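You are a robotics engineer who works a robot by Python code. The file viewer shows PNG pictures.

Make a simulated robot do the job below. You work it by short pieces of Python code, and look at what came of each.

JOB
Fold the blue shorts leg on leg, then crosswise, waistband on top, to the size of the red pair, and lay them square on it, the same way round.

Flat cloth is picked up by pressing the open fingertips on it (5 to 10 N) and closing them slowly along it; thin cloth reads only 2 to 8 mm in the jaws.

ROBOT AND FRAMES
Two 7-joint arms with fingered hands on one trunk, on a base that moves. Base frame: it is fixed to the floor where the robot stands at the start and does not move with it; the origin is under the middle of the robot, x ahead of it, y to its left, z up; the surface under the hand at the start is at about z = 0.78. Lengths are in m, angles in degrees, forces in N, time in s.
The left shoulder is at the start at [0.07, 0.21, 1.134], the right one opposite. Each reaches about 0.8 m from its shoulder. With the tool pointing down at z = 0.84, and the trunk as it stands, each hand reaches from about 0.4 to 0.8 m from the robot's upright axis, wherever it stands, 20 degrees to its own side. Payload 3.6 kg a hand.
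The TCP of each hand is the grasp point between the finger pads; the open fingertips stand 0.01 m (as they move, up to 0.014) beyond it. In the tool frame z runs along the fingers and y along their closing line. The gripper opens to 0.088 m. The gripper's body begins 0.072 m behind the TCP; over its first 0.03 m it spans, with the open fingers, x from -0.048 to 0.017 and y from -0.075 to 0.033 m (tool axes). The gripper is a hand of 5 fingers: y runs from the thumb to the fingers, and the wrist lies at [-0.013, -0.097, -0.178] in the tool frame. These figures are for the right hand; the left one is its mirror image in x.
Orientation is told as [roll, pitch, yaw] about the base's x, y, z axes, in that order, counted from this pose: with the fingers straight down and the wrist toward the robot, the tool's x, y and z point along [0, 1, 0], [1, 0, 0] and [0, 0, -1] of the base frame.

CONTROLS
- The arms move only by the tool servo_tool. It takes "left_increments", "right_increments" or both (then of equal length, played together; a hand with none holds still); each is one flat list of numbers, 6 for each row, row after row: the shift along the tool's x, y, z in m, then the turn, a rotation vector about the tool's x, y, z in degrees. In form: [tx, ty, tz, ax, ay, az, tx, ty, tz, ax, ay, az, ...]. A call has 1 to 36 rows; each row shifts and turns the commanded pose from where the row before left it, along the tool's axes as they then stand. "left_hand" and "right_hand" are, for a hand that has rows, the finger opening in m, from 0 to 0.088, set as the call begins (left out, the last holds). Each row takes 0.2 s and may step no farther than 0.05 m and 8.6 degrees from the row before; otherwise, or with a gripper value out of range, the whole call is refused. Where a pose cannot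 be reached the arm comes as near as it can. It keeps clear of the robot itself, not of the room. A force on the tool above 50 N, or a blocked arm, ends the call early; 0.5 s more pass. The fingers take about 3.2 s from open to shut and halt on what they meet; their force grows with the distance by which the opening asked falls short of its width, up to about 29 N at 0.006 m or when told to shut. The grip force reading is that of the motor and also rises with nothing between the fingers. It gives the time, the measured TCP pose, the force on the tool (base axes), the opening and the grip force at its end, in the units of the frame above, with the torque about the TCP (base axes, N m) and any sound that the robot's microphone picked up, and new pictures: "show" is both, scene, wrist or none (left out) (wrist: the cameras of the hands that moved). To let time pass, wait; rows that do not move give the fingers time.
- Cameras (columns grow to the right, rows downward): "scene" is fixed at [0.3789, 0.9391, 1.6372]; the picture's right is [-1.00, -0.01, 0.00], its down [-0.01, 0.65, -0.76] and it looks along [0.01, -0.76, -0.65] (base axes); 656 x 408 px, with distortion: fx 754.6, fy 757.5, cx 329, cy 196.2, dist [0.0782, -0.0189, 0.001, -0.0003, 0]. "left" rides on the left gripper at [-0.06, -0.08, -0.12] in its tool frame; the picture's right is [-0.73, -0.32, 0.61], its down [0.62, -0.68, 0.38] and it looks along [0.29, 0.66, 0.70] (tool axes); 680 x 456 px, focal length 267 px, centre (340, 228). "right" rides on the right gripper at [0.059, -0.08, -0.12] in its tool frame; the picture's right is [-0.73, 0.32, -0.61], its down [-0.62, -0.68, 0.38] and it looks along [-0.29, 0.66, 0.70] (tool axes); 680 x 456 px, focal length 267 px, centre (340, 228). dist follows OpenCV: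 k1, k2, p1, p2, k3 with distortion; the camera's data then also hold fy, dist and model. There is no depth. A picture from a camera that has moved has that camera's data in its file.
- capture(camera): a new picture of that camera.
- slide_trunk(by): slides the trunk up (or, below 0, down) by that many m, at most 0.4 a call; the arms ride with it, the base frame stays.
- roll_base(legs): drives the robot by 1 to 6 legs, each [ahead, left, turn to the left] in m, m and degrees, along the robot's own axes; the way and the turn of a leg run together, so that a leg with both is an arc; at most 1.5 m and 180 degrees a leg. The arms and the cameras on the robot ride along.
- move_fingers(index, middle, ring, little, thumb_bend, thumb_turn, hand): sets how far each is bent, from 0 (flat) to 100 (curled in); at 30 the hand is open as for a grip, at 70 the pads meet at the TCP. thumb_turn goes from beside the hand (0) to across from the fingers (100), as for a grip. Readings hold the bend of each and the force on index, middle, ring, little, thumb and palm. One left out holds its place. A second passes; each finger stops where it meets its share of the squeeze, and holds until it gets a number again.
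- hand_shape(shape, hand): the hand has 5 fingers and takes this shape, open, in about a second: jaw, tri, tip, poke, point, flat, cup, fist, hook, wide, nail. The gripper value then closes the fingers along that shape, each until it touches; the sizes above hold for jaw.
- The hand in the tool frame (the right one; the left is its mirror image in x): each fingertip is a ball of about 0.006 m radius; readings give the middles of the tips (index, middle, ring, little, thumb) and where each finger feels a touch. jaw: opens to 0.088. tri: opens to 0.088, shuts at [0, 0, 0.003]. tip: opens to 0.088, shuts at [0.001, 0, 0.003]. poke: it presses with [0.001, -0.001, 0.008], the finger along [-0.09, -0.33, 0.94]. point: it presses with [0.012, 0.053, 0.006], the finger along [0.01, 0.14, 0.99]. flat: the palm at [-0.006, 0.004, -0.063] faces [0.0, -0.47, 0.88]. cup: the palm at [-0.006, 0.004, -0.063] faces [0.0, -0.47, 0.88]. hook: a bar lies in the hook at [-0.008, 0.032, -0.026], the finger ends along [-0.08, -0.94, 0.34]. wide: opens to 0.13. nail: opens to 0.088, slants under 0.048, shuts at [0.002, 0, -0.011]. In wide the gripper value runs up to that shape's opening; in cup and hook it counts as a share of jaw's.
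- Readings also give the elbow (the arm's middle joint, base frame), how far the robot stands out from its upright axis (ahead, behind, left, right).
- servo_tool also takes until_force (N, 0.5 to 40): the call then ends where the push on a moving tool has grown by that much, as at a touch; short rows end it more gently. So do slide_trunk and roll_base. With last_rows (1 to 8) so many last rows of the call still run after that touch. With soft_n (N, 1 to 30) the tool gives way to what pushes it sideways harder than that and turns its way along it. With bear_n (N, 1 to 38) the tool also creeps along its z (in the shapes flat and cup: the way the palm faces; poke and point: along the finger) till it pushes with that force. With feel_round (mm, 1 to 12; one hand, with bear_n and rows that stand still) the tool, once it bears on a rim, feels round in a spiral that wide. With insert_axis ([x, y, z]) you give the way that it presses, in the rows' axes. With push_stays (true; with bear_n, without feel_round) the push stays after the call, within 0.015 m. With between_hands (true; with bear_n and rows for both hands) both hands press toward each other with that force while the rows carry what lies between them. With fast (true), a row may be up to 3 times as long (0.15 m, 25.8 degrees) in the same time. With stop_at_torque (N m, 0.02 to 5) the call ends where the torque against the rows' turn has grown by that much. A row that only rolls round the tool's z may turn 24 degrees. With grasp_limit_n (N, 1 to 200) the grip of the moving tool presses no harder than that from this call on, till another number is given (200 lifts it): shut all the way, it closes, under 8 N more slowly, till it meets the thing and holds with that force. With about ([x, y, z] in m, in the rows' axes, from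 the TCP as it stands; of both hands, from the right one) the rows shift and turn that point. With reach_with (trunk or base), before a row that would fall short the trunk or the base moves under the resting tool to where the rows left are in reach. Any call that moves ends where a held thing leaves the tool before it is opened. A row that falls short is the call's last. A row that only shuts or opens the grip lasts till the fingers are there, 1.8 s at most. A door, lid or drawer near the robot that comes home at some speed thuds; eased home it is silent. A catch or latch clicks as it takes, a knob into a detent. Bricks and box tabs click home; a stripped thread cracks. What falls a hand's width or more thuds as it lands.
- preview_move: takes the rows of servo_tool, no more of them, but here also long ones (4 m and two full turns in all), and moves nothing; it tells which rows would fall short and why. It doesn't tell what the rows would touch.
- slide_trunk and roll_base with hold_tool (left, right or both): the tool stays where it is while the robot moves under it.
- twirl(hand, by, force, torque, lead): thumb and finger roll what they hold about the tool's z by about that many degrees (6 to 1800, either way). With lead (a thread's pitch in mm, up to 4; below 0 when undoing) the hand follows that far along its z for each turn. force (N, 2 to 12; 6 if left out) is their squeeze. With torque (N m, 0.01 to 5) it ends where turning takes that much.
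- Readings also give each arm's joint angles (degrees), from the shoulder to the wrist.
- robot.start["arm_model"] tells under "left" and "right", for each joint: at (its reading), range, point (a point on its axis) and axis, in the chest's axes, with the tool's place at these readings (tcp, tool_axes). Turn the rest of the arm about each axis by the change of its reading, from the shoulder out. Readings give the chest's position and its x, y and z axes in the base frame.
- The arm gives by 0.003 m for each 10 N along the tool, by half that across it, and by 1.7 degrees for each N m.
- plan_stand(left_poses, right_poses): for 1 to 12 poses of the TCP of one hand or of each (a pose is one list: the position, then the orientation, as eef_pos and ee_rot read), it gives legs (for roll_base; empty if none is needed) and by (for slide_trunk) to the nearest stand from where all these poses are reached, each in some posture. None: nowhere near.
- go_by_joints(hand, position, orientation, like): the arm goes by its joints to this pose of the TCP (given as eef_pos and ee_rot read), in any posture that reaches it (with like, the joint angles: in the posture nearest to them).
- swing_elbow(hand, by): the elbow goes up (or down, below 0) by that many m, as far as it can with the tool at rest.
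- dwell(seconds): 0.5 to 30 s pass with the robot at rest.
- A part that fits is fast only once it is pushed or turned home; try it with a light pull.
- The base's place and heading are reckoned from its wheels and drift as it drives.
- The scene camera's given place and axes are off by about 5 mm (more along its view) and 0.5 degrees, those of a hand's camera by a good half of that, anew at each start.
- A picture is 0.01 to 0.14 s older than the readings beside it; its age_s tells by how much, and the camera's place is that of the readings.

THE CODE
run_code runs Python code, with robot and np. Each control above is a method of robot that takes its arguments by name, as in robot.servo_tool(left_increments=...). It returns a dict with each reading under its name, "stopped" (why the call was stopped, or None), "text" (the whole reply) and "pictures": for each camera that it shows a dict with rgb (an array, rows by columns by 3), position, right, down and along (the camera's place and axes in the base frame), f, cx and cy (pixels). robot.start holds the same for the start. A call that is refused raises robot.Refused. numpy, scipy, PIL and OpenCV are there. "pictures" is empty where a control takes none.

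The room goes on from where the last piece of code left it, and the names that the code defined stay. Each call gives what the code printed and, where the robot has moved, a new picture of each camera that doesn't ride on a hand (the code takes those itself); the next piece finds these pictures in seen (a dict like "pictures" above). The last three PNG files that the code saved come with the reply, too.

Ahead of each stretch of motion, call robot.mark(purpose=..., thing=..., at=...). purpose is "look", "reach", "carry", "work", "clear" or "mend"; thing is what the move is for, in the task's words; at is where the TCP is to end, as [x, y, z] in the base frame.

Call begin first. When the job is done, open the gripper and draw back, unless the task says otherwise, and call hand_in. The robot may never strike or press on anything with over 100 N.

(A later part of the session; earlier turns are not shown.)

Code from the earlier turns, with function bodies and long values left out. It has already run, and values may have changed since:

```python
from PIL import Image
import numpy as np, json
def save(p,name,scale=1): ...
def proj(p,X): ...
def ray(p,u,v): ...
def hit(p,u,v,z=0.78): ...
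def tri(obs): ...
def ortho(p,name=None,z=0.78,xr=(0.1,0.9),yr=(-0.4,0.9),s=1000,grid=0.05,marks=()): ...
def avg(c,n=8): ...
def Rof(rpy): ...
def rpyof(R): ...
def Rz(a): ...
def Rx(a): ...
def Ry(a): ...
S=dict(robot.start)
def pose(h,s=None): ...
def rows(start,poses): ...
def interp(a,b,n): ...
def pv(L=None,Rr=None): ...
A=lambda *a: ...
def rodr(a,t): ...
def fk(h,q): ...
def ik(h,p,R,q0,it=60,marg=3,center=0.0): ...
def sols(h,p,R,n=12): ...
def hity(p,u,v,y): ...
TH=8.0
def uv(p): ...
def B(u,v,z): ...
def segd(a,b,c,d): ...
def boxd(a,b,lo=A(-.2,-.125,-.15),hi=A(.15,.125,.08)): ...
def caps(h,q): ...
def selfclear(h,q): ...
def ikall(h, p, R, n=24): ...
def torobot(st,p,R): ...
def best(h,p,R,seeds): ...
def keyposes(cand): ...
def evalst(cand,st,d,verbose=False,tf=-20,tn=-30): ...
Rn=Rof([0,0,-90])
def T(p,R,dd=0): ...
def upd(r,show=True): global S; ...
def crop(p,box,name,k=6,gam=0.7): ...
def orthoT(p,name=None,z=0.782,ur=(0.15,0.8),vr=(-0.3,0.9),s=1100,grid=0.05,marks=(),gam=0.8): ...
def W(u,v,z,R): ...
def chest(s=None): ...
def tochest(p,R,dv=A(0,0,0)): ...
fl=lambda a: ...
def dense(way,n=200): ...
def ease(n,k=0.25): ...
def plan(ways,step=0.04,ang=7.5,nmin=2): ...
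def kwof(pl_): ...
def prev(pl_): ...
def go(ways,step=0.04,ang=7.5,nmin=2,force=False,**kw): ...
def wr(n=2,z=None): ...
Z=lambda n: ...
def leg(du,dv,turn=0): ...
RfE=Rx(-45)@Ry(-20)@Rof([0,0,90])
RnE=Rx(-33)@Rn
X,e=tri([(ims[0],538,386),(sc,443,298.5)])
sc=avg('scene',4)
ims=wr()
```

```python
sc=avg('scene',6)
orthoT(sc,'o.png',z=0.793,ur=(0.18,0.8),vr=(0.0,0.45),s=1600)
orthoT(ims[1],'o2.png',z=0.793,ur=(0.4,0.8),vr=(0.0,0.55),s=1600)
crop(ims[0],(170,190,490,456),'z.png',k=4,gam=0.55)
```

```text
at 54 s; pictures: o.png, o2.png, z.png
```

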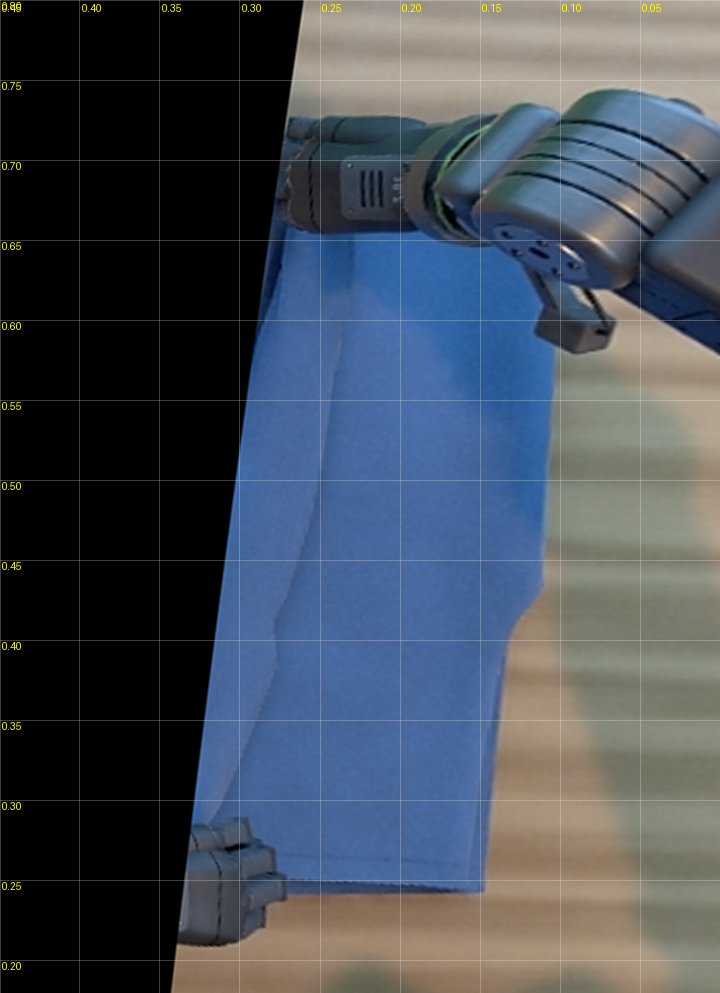

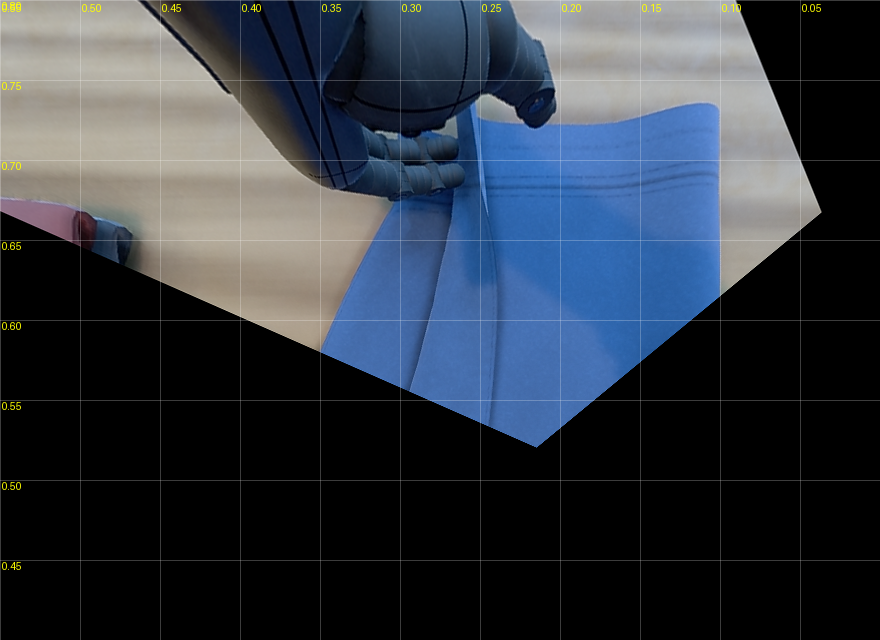

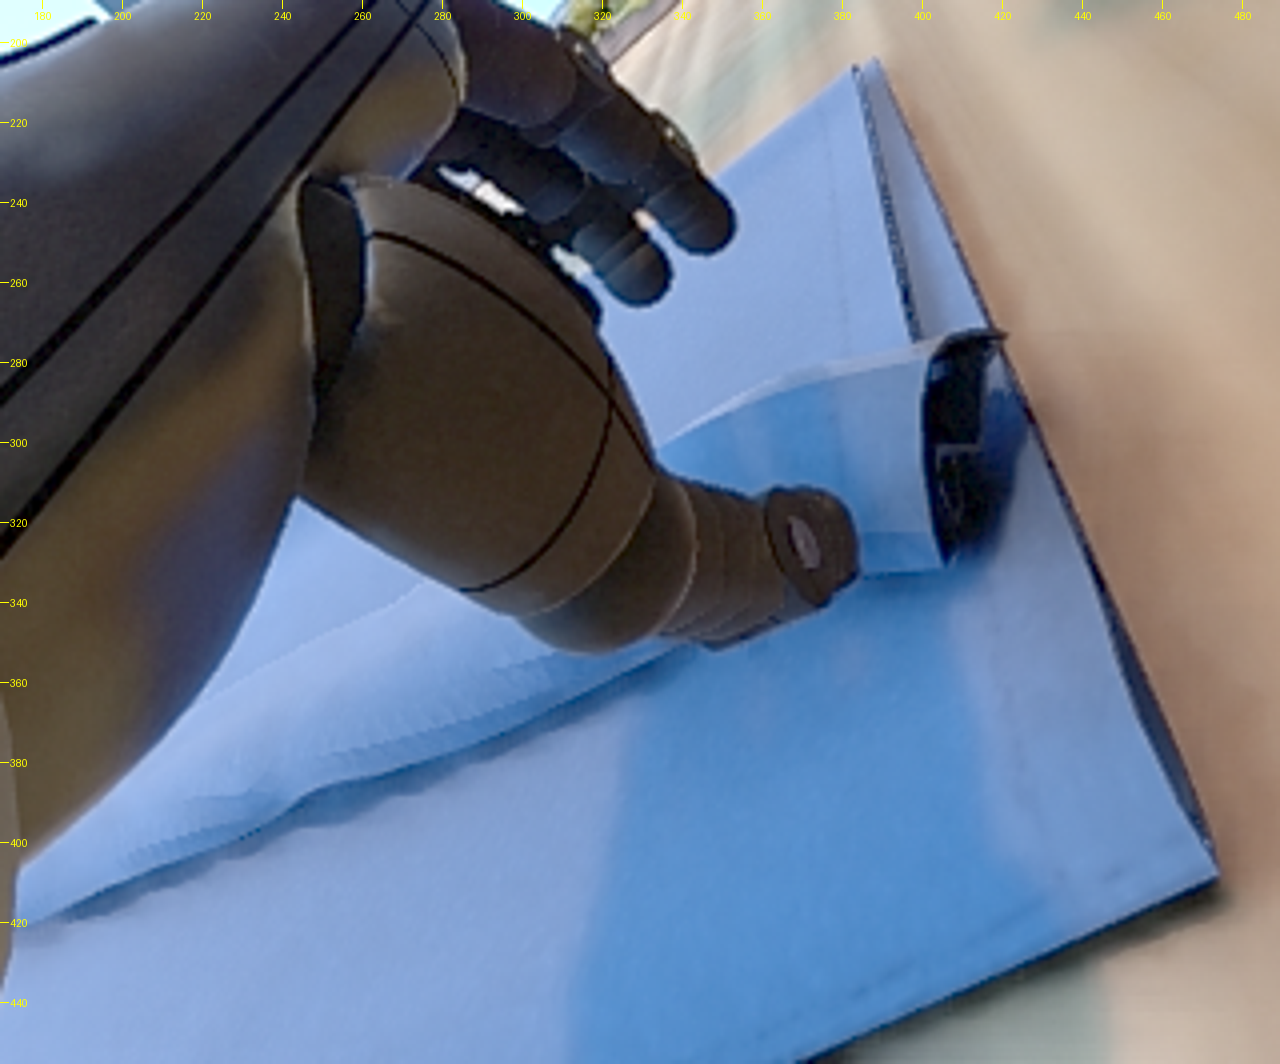

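```python
def TIP(u,v,z,R,off):
    p,Q=W(u,v,z,R); return p-Q@np.array(off),Q
oR=(0,-.05,.001); oL=(.009,.05,.003)
RsR=Rx(20)@Ry(-8)@Rof([0,0,90]); RsL=Rx(25)@Rn
robot.mark(purpose='mend',thing='bent-back strip of the upper leg of the blue shorts',at=fl(TIP(.53,.222,.80,RsR,oR)[0]))
r=go({'left':[W(.278,.356,.846,Rx(-14)@Rn),TIP(.312,.279,.822,Rx(15)@Rn,oL),TIP(.315,.278,.80,RsL,oL)],
      'right':[W(.675,.272,.872,Rx(-22)@Ry(-18)@Rof([0,0,90])),TIP(.545,.222,.835,Rx(12)@Ry(-10)@Rof([0,0,90]),oR),TIP(.53,.222,.80,RsR,oR)]},step=0.03,ang=7,left_hand=0.088,right_hand=0.088)
ims=wr()
```

```text
12 rows; every row is in reach
stopped: None t 57.6 base [-0.0351, 0.1804, 29.8] chest [-0.0328, 0.1839, 1.1332]
  left [0.258 0.361 0.823] [-0.2, 24.8, -82.0] F [0.6, -0.7, -0.8] w 0.0811 gf 0.0 ff [0.0, 0.1, 0.0, 0.0, 0.1, 0.0] q [  80.   23. -101.  117.   79.  -69.  -17.]
  right [0.487 0.34  0.819] [-7.7, -20.4, 98.0] F [-0.2, 0.2, -0.4] w 0.0819 gf 0.1 ff [0.1, 0.0, 0.0, 0.0, 0.1, 0.0] q [ 70.  54. -96.  98. 116. -17. -57.]
   left uv [0.306 0.322 0.823]
   right uv [0.53  0.268 0.818]
at 60 s; pictures: scene, w.png
```

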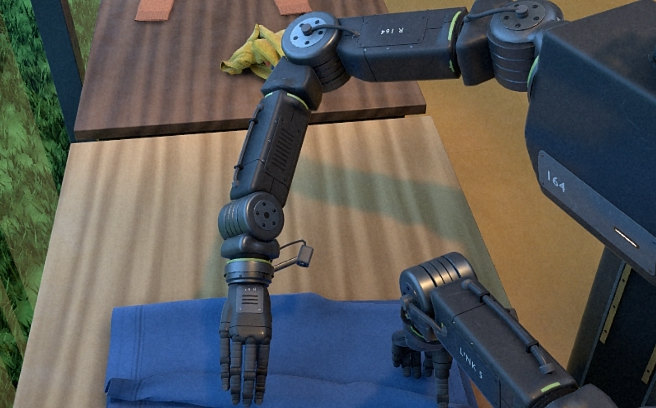

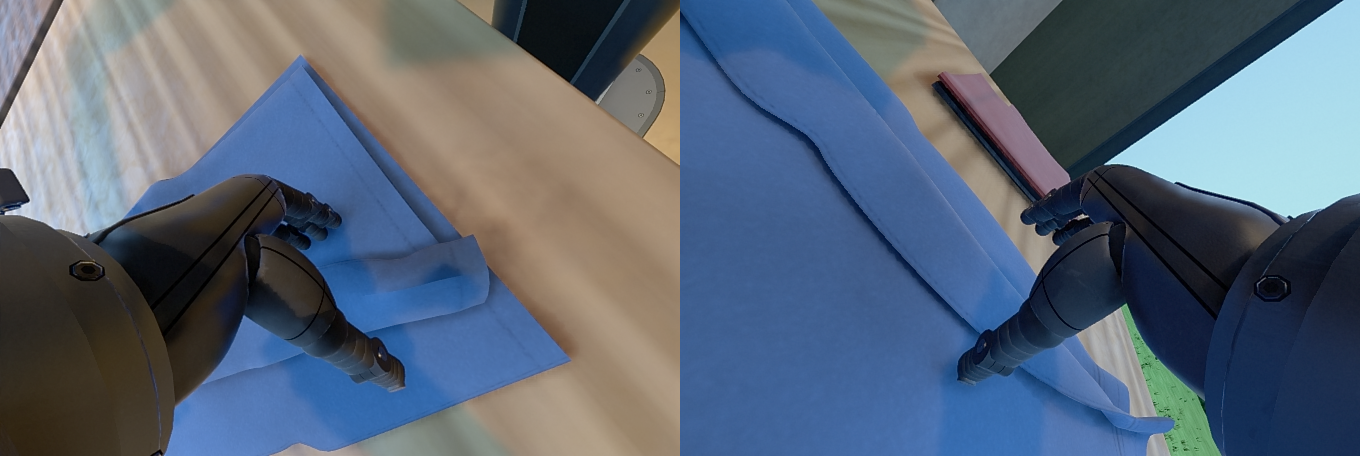

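```python
robot.mark(purpose='mend',thing='bent-back strip of the upper leg of the blue shorts',at=fl(TIP(.542,.36,.803,RsR,oR)[0]))
r=go({'left':[TIP(.316,.292,.7965,RsL,oL),TIP(.32,.34,.799,RsL,oL),TIP(.325,.402,.804,RsL,oL)],
      'right':[TIP(.531,.236,.7965,RsR,oR),TIP(.536,.29,.799,RsR,oR),TIP(.542,.36,.804,RsR,oR)]},step=0.012,ang=7)
ims=wr()
```

```text
14 rows; every row is in reach
stopped: None t 64.9 base [-0.0351, 0.1804, 29.8] chest [-0.033, 0.1849, 1.1326]
  left [0.252 0.485 0.829] [-0.1, 25.4, -82.5] F [0.0, -0.3, -1.0] w 0.0811 gf 0.1 ff [0.1, 0.0, 0.1, 0.1, 0.0, 0.0] q [  86.   41. -104.  116.   87.  -67.  -38.]
  right [0.48  0.478 0.822] [-8.1, -19.8, 98.2] F [-0.1, 0.1, -0.2] w 0.0819 gf 0.1 ff [0.0, 0.0, 0.0, 0.1, 0.0, 0.0] q [  79.   30. -106.   81.  110.  -12.  -40.]
   left uv [0.317 0.446 0.829]
   right uv [0.542 0.407 0.822]
at 67 s; pictures: scene, w.png
```

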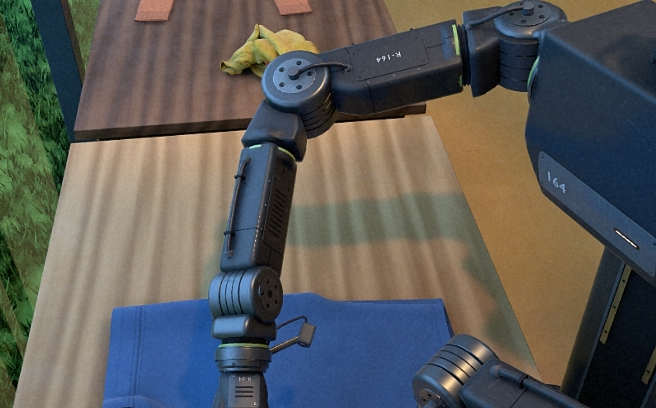

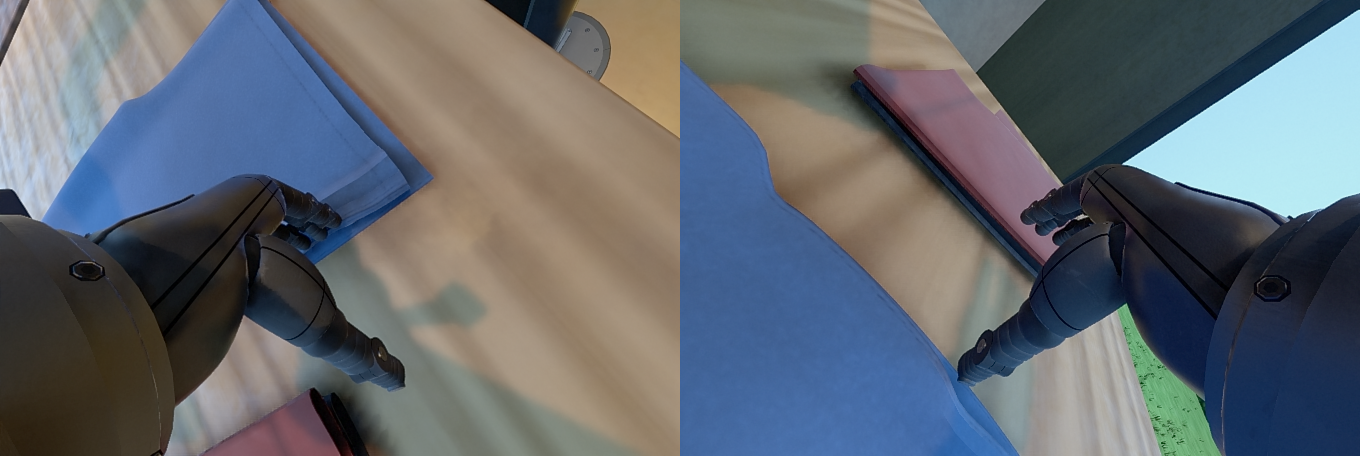

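```python
ims=wr(5); sc=avg('scene',6)
crop(ims[0],(280,110,460,270),'z.png',k=6,gam=0.6)
orthoT(ims[0],'o.png',z=0.787,ur=(0.15,0.6),vr=(0.0,0.6),s=1600)
orthoT(sc,'o2.png',z=0.79,ur=(0.18,0.8),vr=(0.0,0.45),s=1400)
```

```text
at 77 s; pictures: z.png, o.png, o2.png
```

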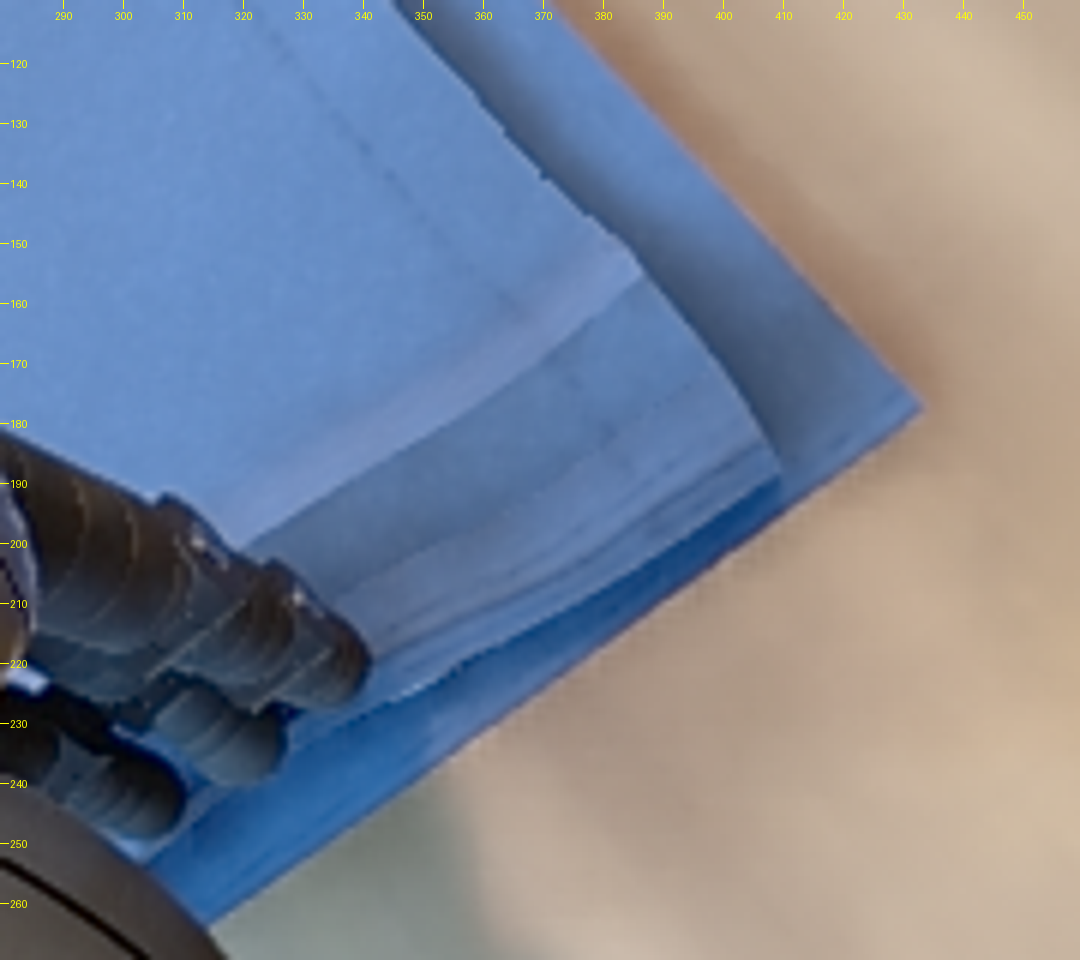

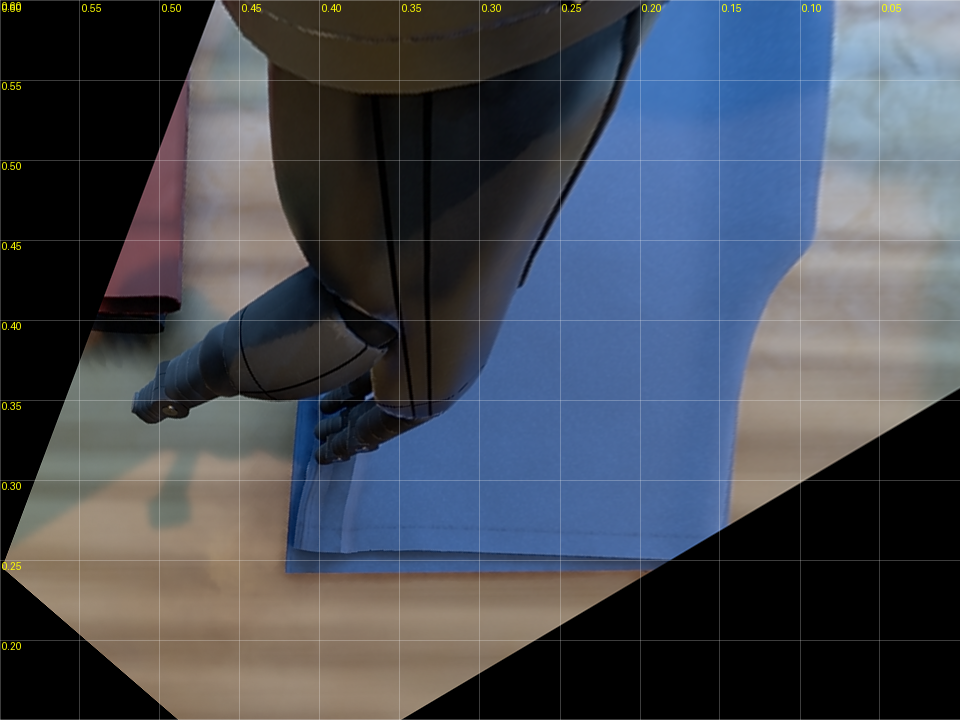

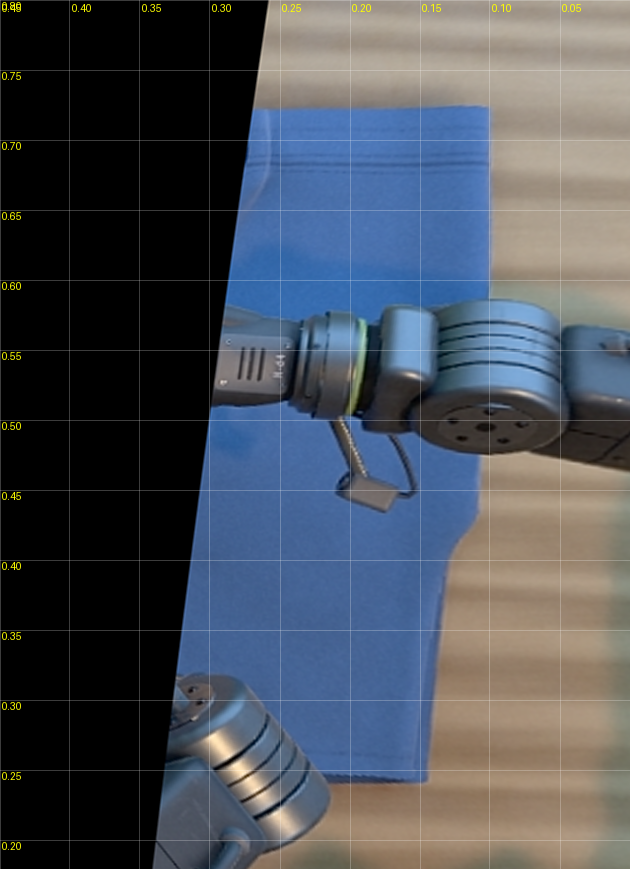

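```python
def RB(x,y,z,R):
    bx,by,hd=S['robot x, y, heading']; return Rz(hd)@A(x,y,z)+A(bx,by,0),Rz(hd)@R
PSI=18
RL=Rof([0,0,-PSI]); RR=Rof([0,0,PSI])
robot.mark(purpose='reach',thing='waistband of the blue shorts',at=fl(B(.70,.275,.79)))
pl0,Ql=pose('left'); pr0,Qr=pose('right')
r=go({'left':[(pl0+A(0.005,0.005,.045),Ql),RB(.53,.13,.91,Rof([0,0,-60])),RB(.645,.072,.90,RL)],
      'right':[(pr0+A(0,-0.01,.045),Qr),RB(.62,-.06,.90,Rof([0,0,40])),RB(.645,-.072,.90,RR)]},step=0.04,ang=8,left_hand=0.05,right_hand=0.05)
ims=wr(4); redviews=list(ims)
```

```text
16 rows; every row is in reach
stopped: None t 81.5 base [-0.0351, 0.1804, 29.8] chest [-0.0326, 0.1852, 1.1322]
  left [0.488 0.565 0.9  ] [-0.1, -0.3, 12.0] F [-0.2, -0.2, -0.7] w 0.0494 gf 0.1 ff [0.1, 0.0, 0.0, 0.0, 0.0, 0.1] q [ 88.  28. -97.  81.  64. -53.  46.]
  right [0.56  0.438 0.901] [0.2, -0.1, 47.7] F [-0.3, 0.5, 0.1] w 0.0505 gf 0.0 ff [0.0, 0.1, 0.1, 0.0, 0.0, 0.0] q [ 106.   22. -126.   81.   79.  -35.   53.]
   left uv [0.562 0.491 0.9  ]
   right uv [0.615 0.356 0.901]
at 82 s; pictures: scene, w.png
```

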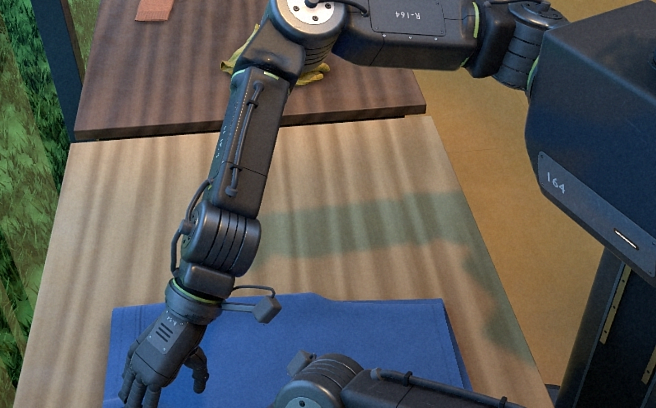

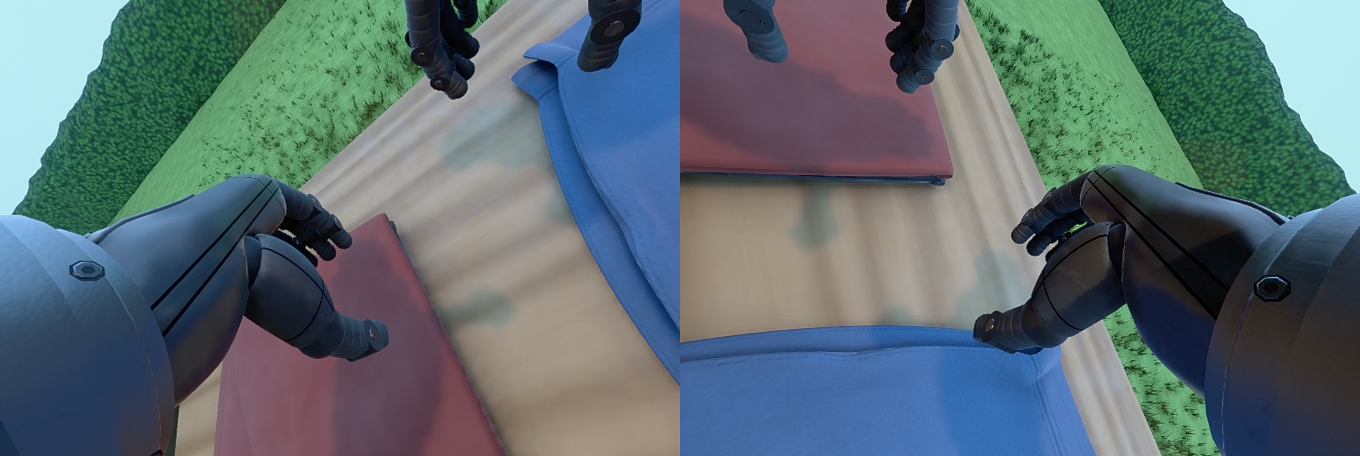

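```python
crop(ims[0],(480,0,680,330),'z.png',k=3,gam=0.6)
orthoT(ims[1],'o.png',z=0.787,ur=(0.4,0.8),vr=(0.15,0.8),s=1600)
orthoT(ims[0],'o2.png',z=0.787,ur=(0.4,0.8),vr=(0.15,0.8),s=1600)
X,e=tri([(ims[0],384,213),(ims[1],272,177)]); print(uv(X),e)
```

```text
[0.656 0.473 0.815] [array([-1. , -0.8]), array([-1. ,  0.7])]
at 82 s; pictures: z.png, o.png, o2.png
```

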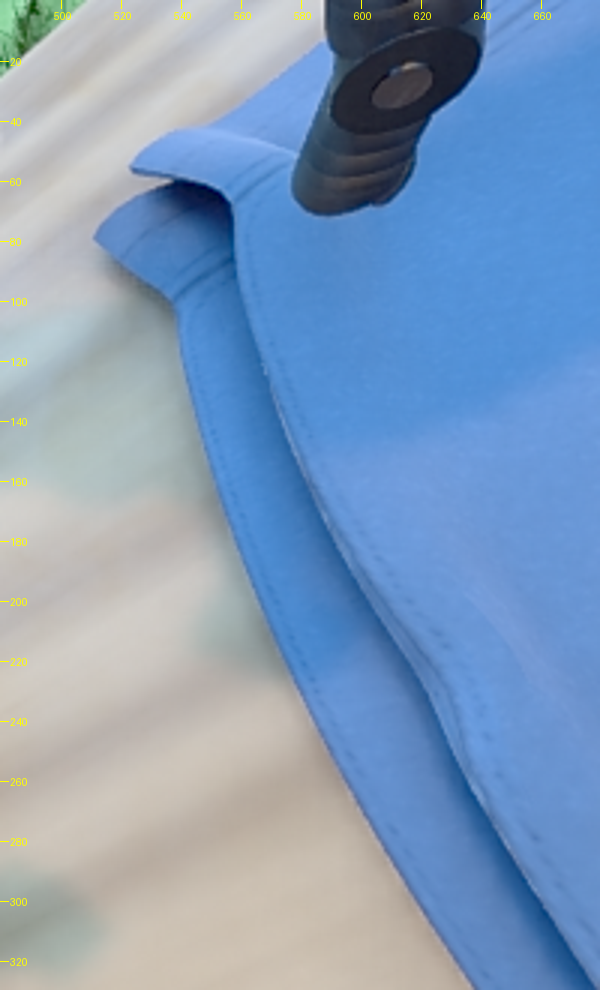

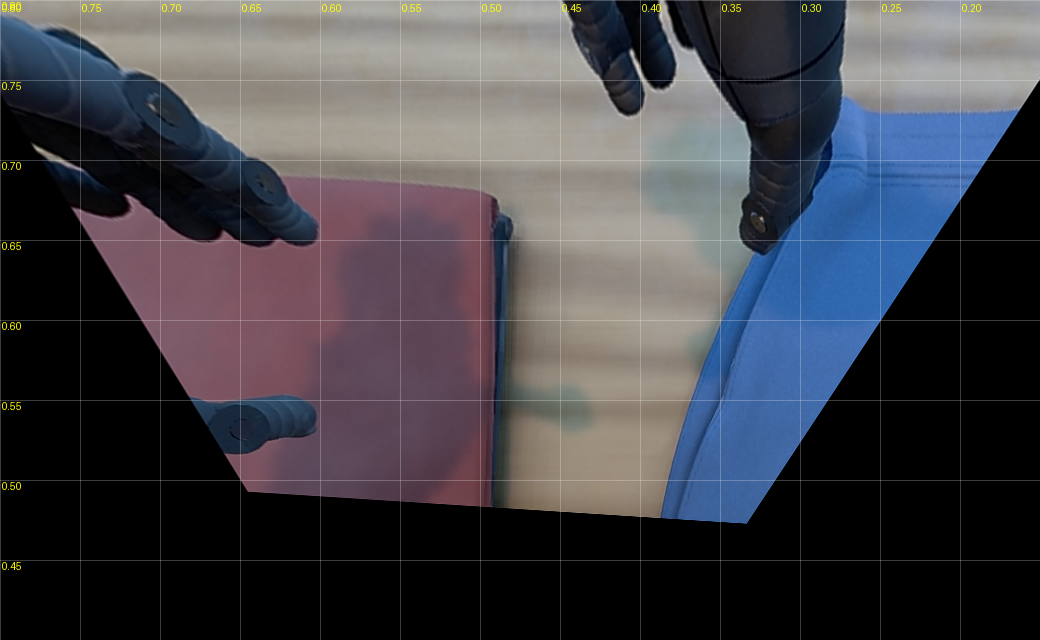

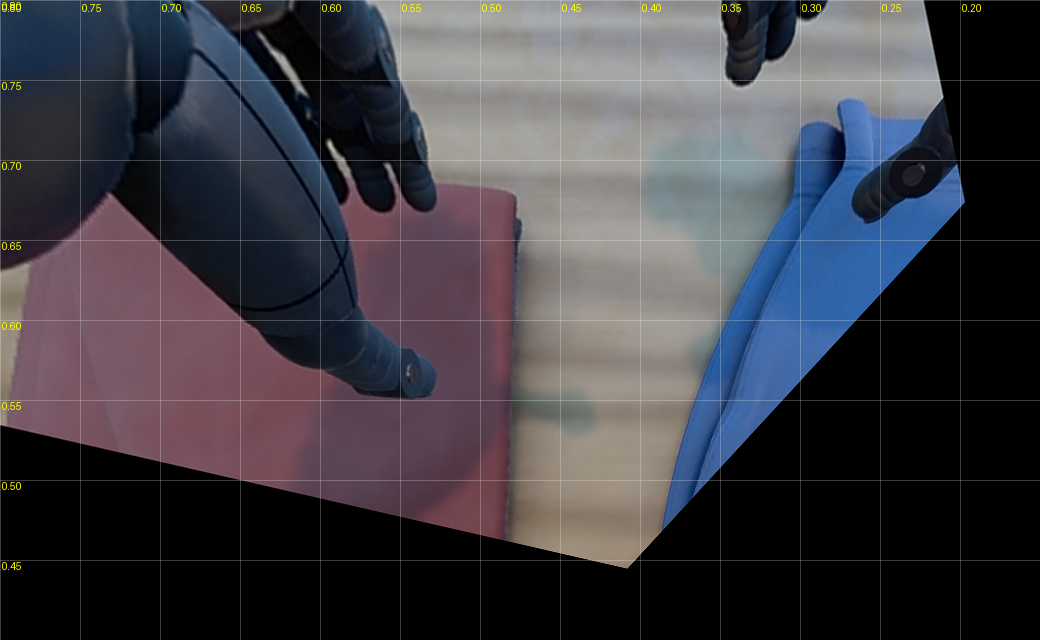

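```python
def legto(u,v,hdT):
    bx,by,hd=S['robot x, y, heading']; turn=hdT+TH-hd
    D=B(u,v,0)-A(bx,by,0); d=Rz(-(hd+turn/2))@D
    k=1.0 if abs(turn)<1e-3 else np.radians(turn/2)/np.sin(np.radians(turn/2))
    return [float(d[0]*k),float(d[1]*k),float(turn)]
robot.mark(purpose='reach',thing='waistband of the blue shorts',at=fl(B(.70,.26,.79)))
r=upd(robot.roll_base(legs=[legto(0.025,0.2,0)]))
print([uv(S[h+'_eef_pos']) for h in('left','right')])
ims=wr(3)
orthoT(ims[1],'o.png',z=0.788,ur=(0.55,0.8),vr=(0.0,0.4),s=2500,grid=0.02)
orthoT(ims[0],'o2.png',z=0.788,ur=(0.55,0.8),vr=(0.0,0.4),s=2500,grid=0.02)
```

```text
stopped: None t 83.5 base [-0.0046, 0.2028, 8.1] chest [0.0002, 0.2045, 1.1322]
  left [0.624 0.365 0.9  ] [-0.2, -0.2, -9.6] F [-0.4, -0.4, -0.3] w 0.0494 gf 0.1 ff [0.1, 0.0, 0.0, 0.0, 0.0, 0.0] q [ 88.  28. -97.  80.  64. -53.  46.]
  right [0.644 0.221 0.9  ] [0.2, -0.1, 26.0] F [0.5, 0.1, 0.2] w 0.0505 gf 0.0 ff [0.0, 0.1, 0.1, 0.0, 0.1, 0.0] q [ 106.   22. -126.   81.   79.  -35.   53.]
[array([0.669, 0.274, 0.9  ]), array([0.669, 0.129, 0.9  ])]
at 83 s; pictures: scene, w.png, o.png, o2.png
```

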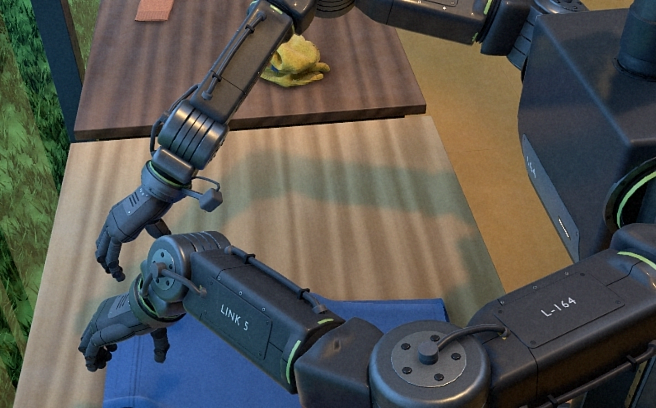

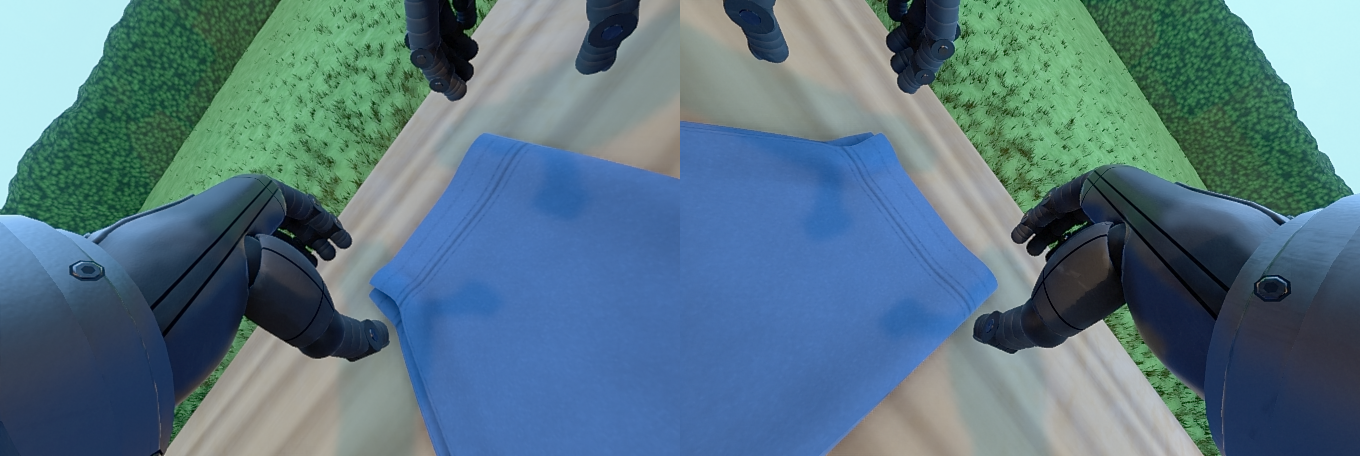

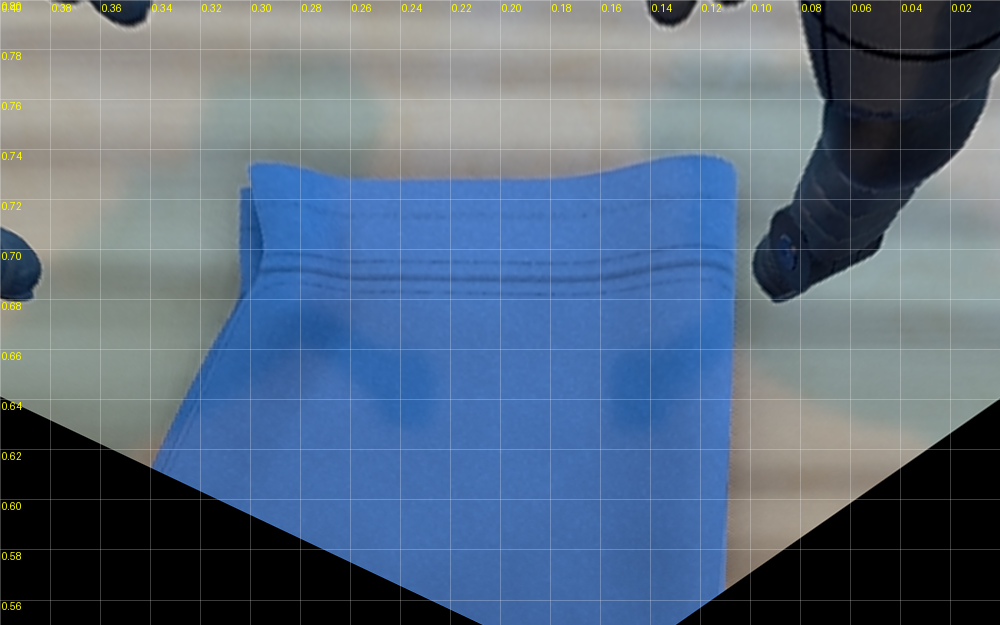

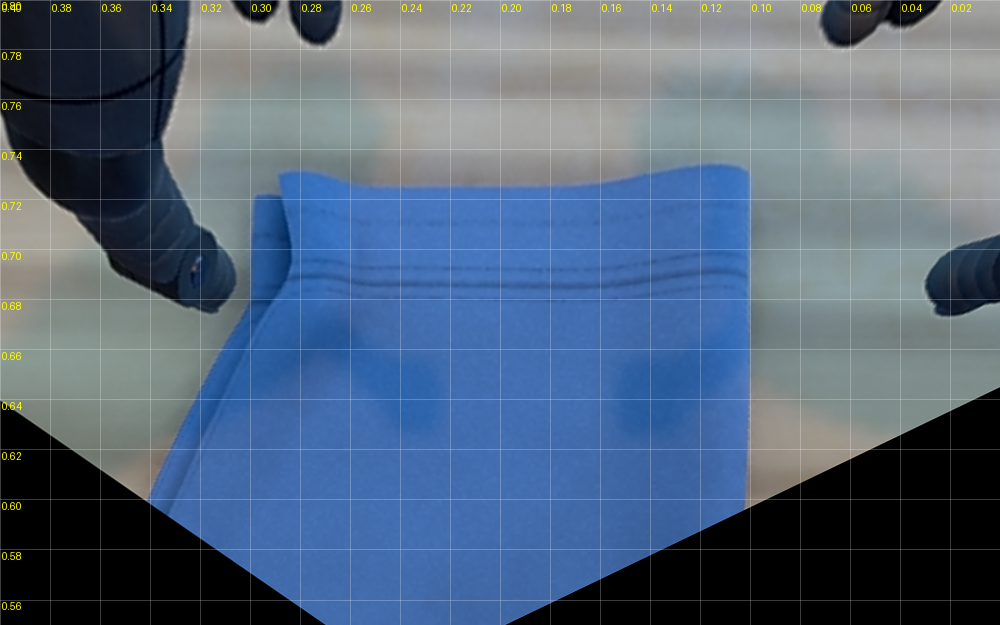

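```python
PSI=24
RL=Rof([0,4,-PSI]); RR=Rof([0,4,PSI])
print(RL@A(0,1,0))
robot.mark(purpose='reach',thing='waistband of the blue shorts',at=fl(B(.704,.258,.79)))
r=go({'left':[W(.698,.261,.85,RL),W(.704,.258,.81,RL)],'right':[W(.698,.139,.85,RR),W(.704,.142,.81,RR)]},step=0.025)
r=go({'left':[W(.704,.258,.788,RL)],'right':[W(.704,.142,.788,RR)]},step=0.008,until_force=4)
ims=wr()
```

```text
[ 0.911 -0.406 -0.07 ]
5 rows; every row is in reach
stopped: None t 85.1 base [-0.0046, 0.2028, 8.1] chest [0.0001, 0.2047, 1.1322]
  left [0.662 0.354 0.81 ] [0.1, 4.0, -16.1] F [-0.6, 0.3, -0.7] w 0.0494 gf 0.1 ff [0.0, 0.0, 0.0, 0.0, 0.0, 0.0] q [ 78.  14. -95.  52.  74. -45.  21.]
  right [0.677 0.239 0.81 ] [0.1, 4.0, 32.1] F [0.0, 0.5, 0.4] w 0.0505 gf 0.2 ff [0.0, 0.1, 0.0, 0.0, 0.0, 0.0] q [  88.   12. -119.   53.   93.  -34.   23.]
   left uv [0.704 0.258 0.81 ]
   right uv [0.704 0.143 0.81 ]
3 rows; every row is in reach
stopped: stopped in row 3 (left hand): the force on the tool changed by as much as was asked; the commanded pose now lies on the row's line, as far along as the tool got t 86.8 base [-0.0046, 0.2028, 8.1] chest [-0.0002, 0.2046, 1.1314]
  left [0.661 0.354 0.792] [0.1, 4.0, -16.1] F [0.2, -0.2, 0.2] w 0.0498 gf 0.1 ff [0.1, 0.1, 0.1, 0.1, 0.1, 0.0] q [ 76.  13. -95.  50.  73. -43.  20.]
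  right [0.678 0.238 0.793] [0.1, 4.1, 32.0] F [0.0, 1.0, 1.8] w 0.0513 gf 0.1 ff [0.0, 0.1, 0.0, 0.0, 0.0, 0.1] q [  86.   11. -120.   51.   95.  -32.   21.]
   left uv [0.704 0.258 0.792]
   right uv [0.704 0.142 0.793]
at 87 s; pictures: scene, w.png
```

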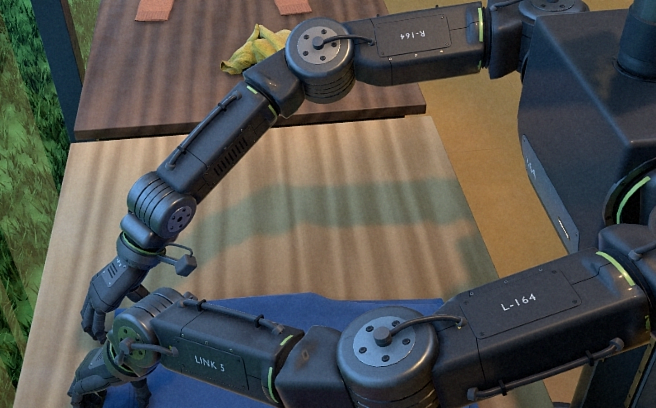

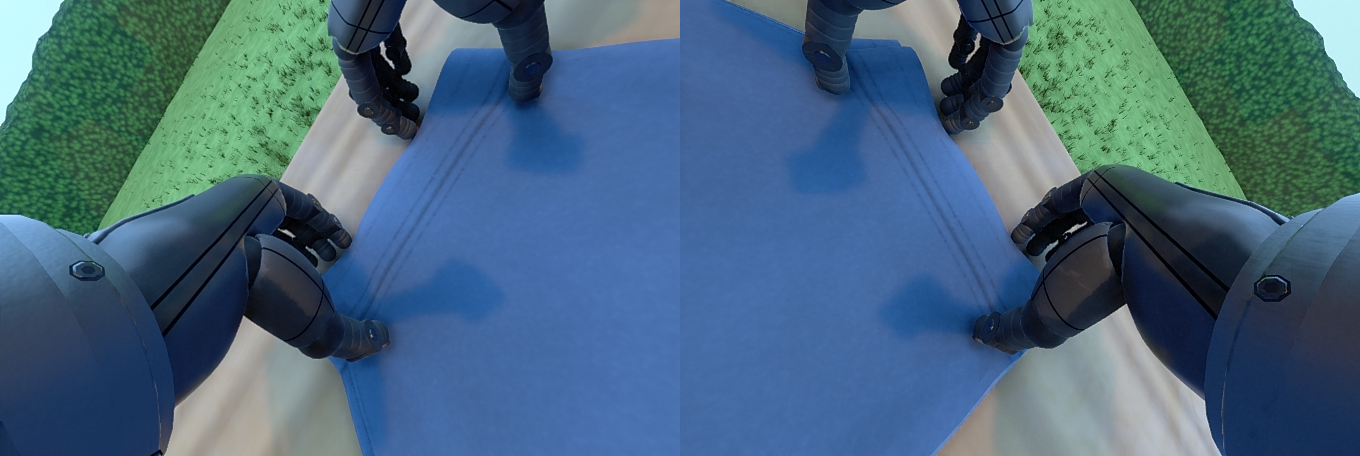

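```python
robot.mark(purpose='work',thing='pinch the waistband of the blue shorts',at=fl(B(.685,.266,.793)))
r=upd(robot.servo_tool(left_increments=Z(4),right_increments=Z(4),bear_n=7))
n=9
row=[0,-0.021/n,0.0015/n,0,0,0]
r=upd(robot.servo_tool(left_increments=row*n+Z(3),right_increments=row*n+Z(3),bear_n=7,left_hand=0.0,right_hand=0.0))
print(S['left_fingertips'],S['right_fingertips'],[uv(S[h+'_eef_pos']) for h in('left','right')])
ims=wr()
def zoomg(ims):
    a=np.hstack([np.clip((p['f32'][0:400,x:x+300]/255)**0.6*255,0,255).astype(np.uint8) for p,x in zip(ims,(280,100))]); Image.fromarray(a).resize((1500,1000),Image.BICUBIC).save('z.png')
zoomg(ims)
```

```text
stopped: None t 88.2 base [-0.0046, 0.2028, 8.1] chest [-0.0023, 0.2043, 1.1316]
  left [0.661 0.354 0.791] [0.1, 3.6, -16.0] F [-0.3, 0.8, 6.9] w 0.0521 gf 0.1 ff [3.5, 0.8, 0.1, 0.1, 0.0, 0.0] q [ 76.  13. -95.  49.  73. -43.  20.]
  right [0.677 0.239 0.792] [0.1, 3.8, 32.0] F [0.5, -0.3, 8.3] w 0.0503 gf 0.0 ff [2.2, 1.9, 0.0, 0.0, 0.0, 0.0] q [  86.   11. -120.   50.   95.  -32.   21.]
stopped: None t 91.3 base [-0.0046, 0.2028, 8.1] chest [-0.0029, 0.2044, 1.1315]
  left [0.64  0.358 0.793] [0.0, 3.9, -16.2] F [-1.9, -2.6, 7.4] w 0.0021 gf 29.4 ff [0.0, 0.0, 0.0, 0.0, 0.0, 0.1] q [ 76.  18. -96.  59.  69. -44.  26.]
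  right [0.658 0.229 0.794] [0.3, 3.9, 32.1] F [-0.2, 3.3, 7.1] w 0.0 gf 29.0 ff [0.1, 0.0, 0.1, 0.1, 0.1, 0.1] q [  89.   15. -123.   60.   89.  -30.   30.]
[[-0.0071, 0.0053, 0.0043], [0.0081, 0.0043, 0.0038], [0.0237, -0.0005, 0.0018], [0.0362, 0.0, -0.0099], [-0.0016, -0.0111, 0.002]] [[0.0043, 0.005, 0.004], [-0.0102, 0.0033, 0.0048], [-0.0242, -0.0013, -0.0002], [-0.036, -0.0007, -0.0098], [0.0019, -0.0089, 0.0032]] [array([0.683, 0.266, 0.793]), array([0.684, 0.135, 0.794])]
at 91 s; pictures: scene, w.png, z.png
```

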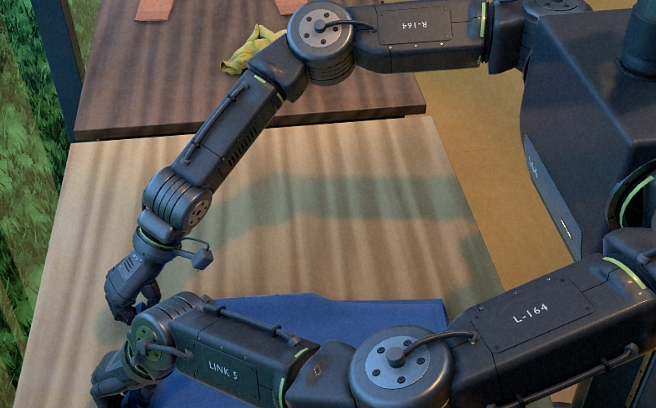

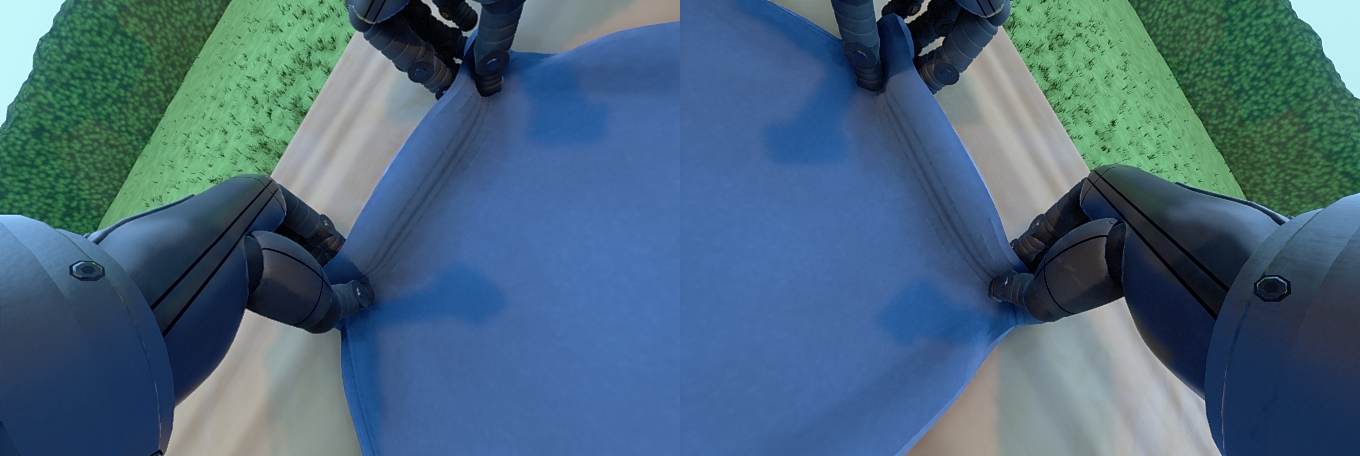

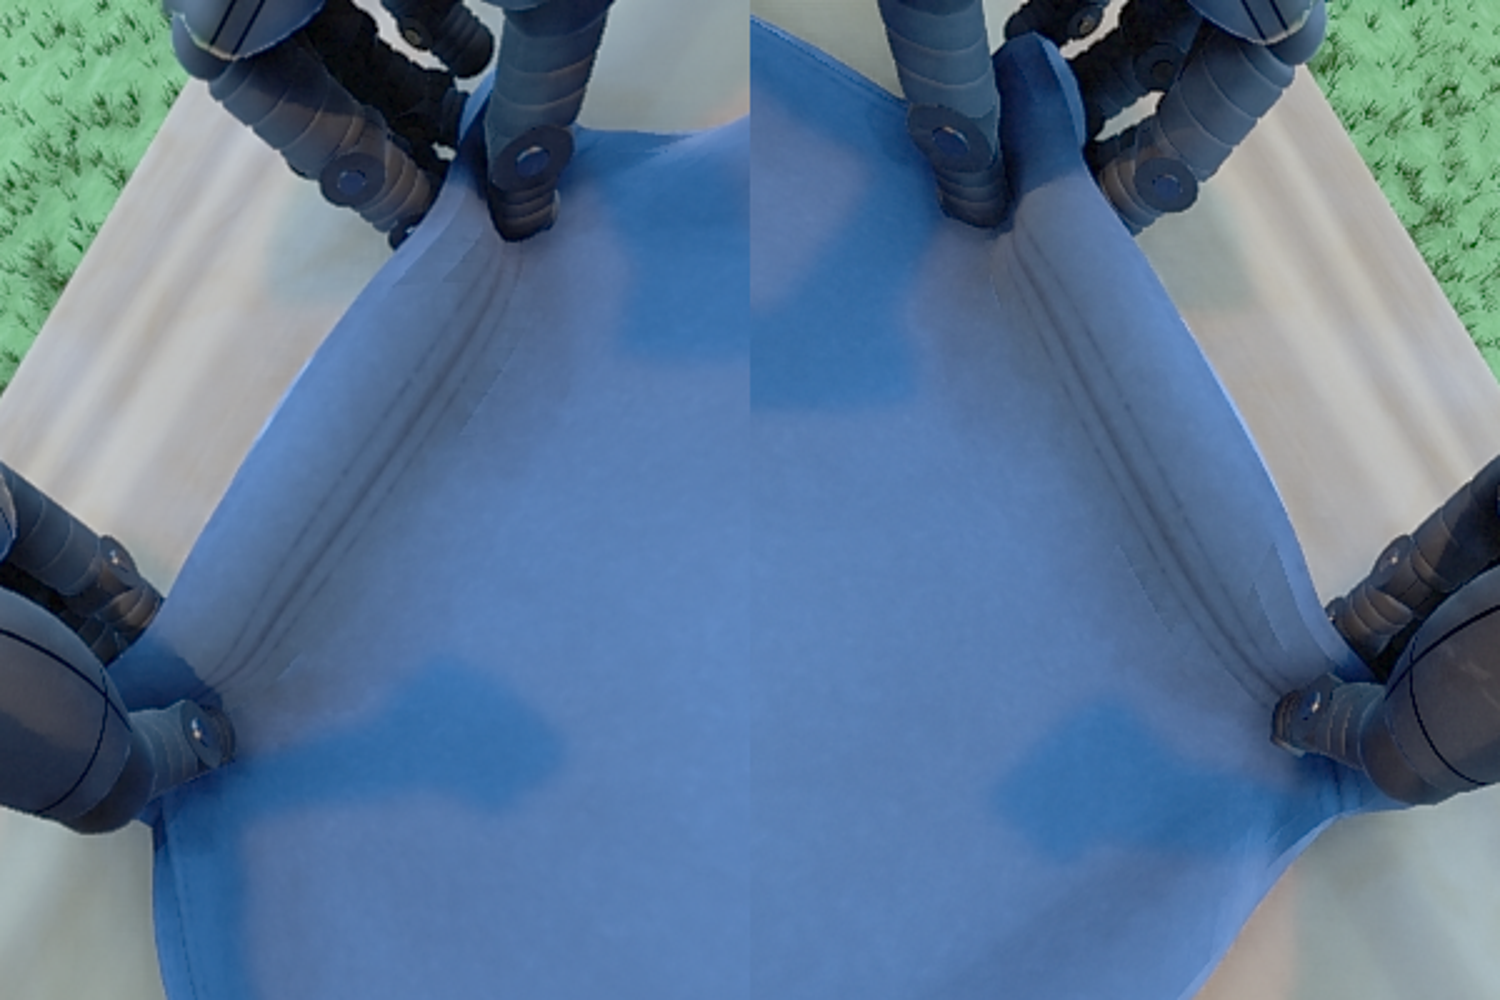

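```python
robot.mark(purpose='work',thing='fold the blue shorts crosswise, waistband on top',at=fl(B(.575,.264,.955)))
vL,vR=.264,.137
def RLp(t): return Ry(-t)@Rof([0,4,-PSI])
def RRp(t): return Ry(-t)@Rof([0,4,PSI])
def both(pts): return {'left':[W(u,vL,z,RLp(t)) for u,z,t in pts],'right':[W(u,vR,z,RRp(t)) for u,z,t in pts]}
r=go(both([(.669,.845,0),(.63,.912,3),(.575,.955,8)]),step=0.02)
ims=wr()
save(avg('scene',2),'s.png',2)
```

```text
13 rows; every row is in reach
stopped: None t 94.6 base [-0.0046, 0.2028, 8.1] chest [-0.0008, 0.2046, 1.1315]
  left [0.533 0.342 0.951] [3.2, -3.2, -15.6] F [0.1, -1.3, -1.3] w 0.0 gf 29.2 ff [0.0, 0.1, 0.0, 0.0, 0.0, 0.0] q [ 91.  37. -92. 109.  56. -65.  55.]
  right [0.551 0.215 0.951] [-3.7, -3.3, 31.7] F [0.7, 1.2, -0.4] w 0.0 gf 28.9 ff [0.0, 0.0, 0.0, 0.1, 0.0, 0.0] q [ 114.   32. -121.  109.   62.  -47.   68.]
   left uv [0.576 0.264 0.951]
   right uv [0.576 0.137 0.951]
at 95 s; pictures: scene, w.png, s.png
```

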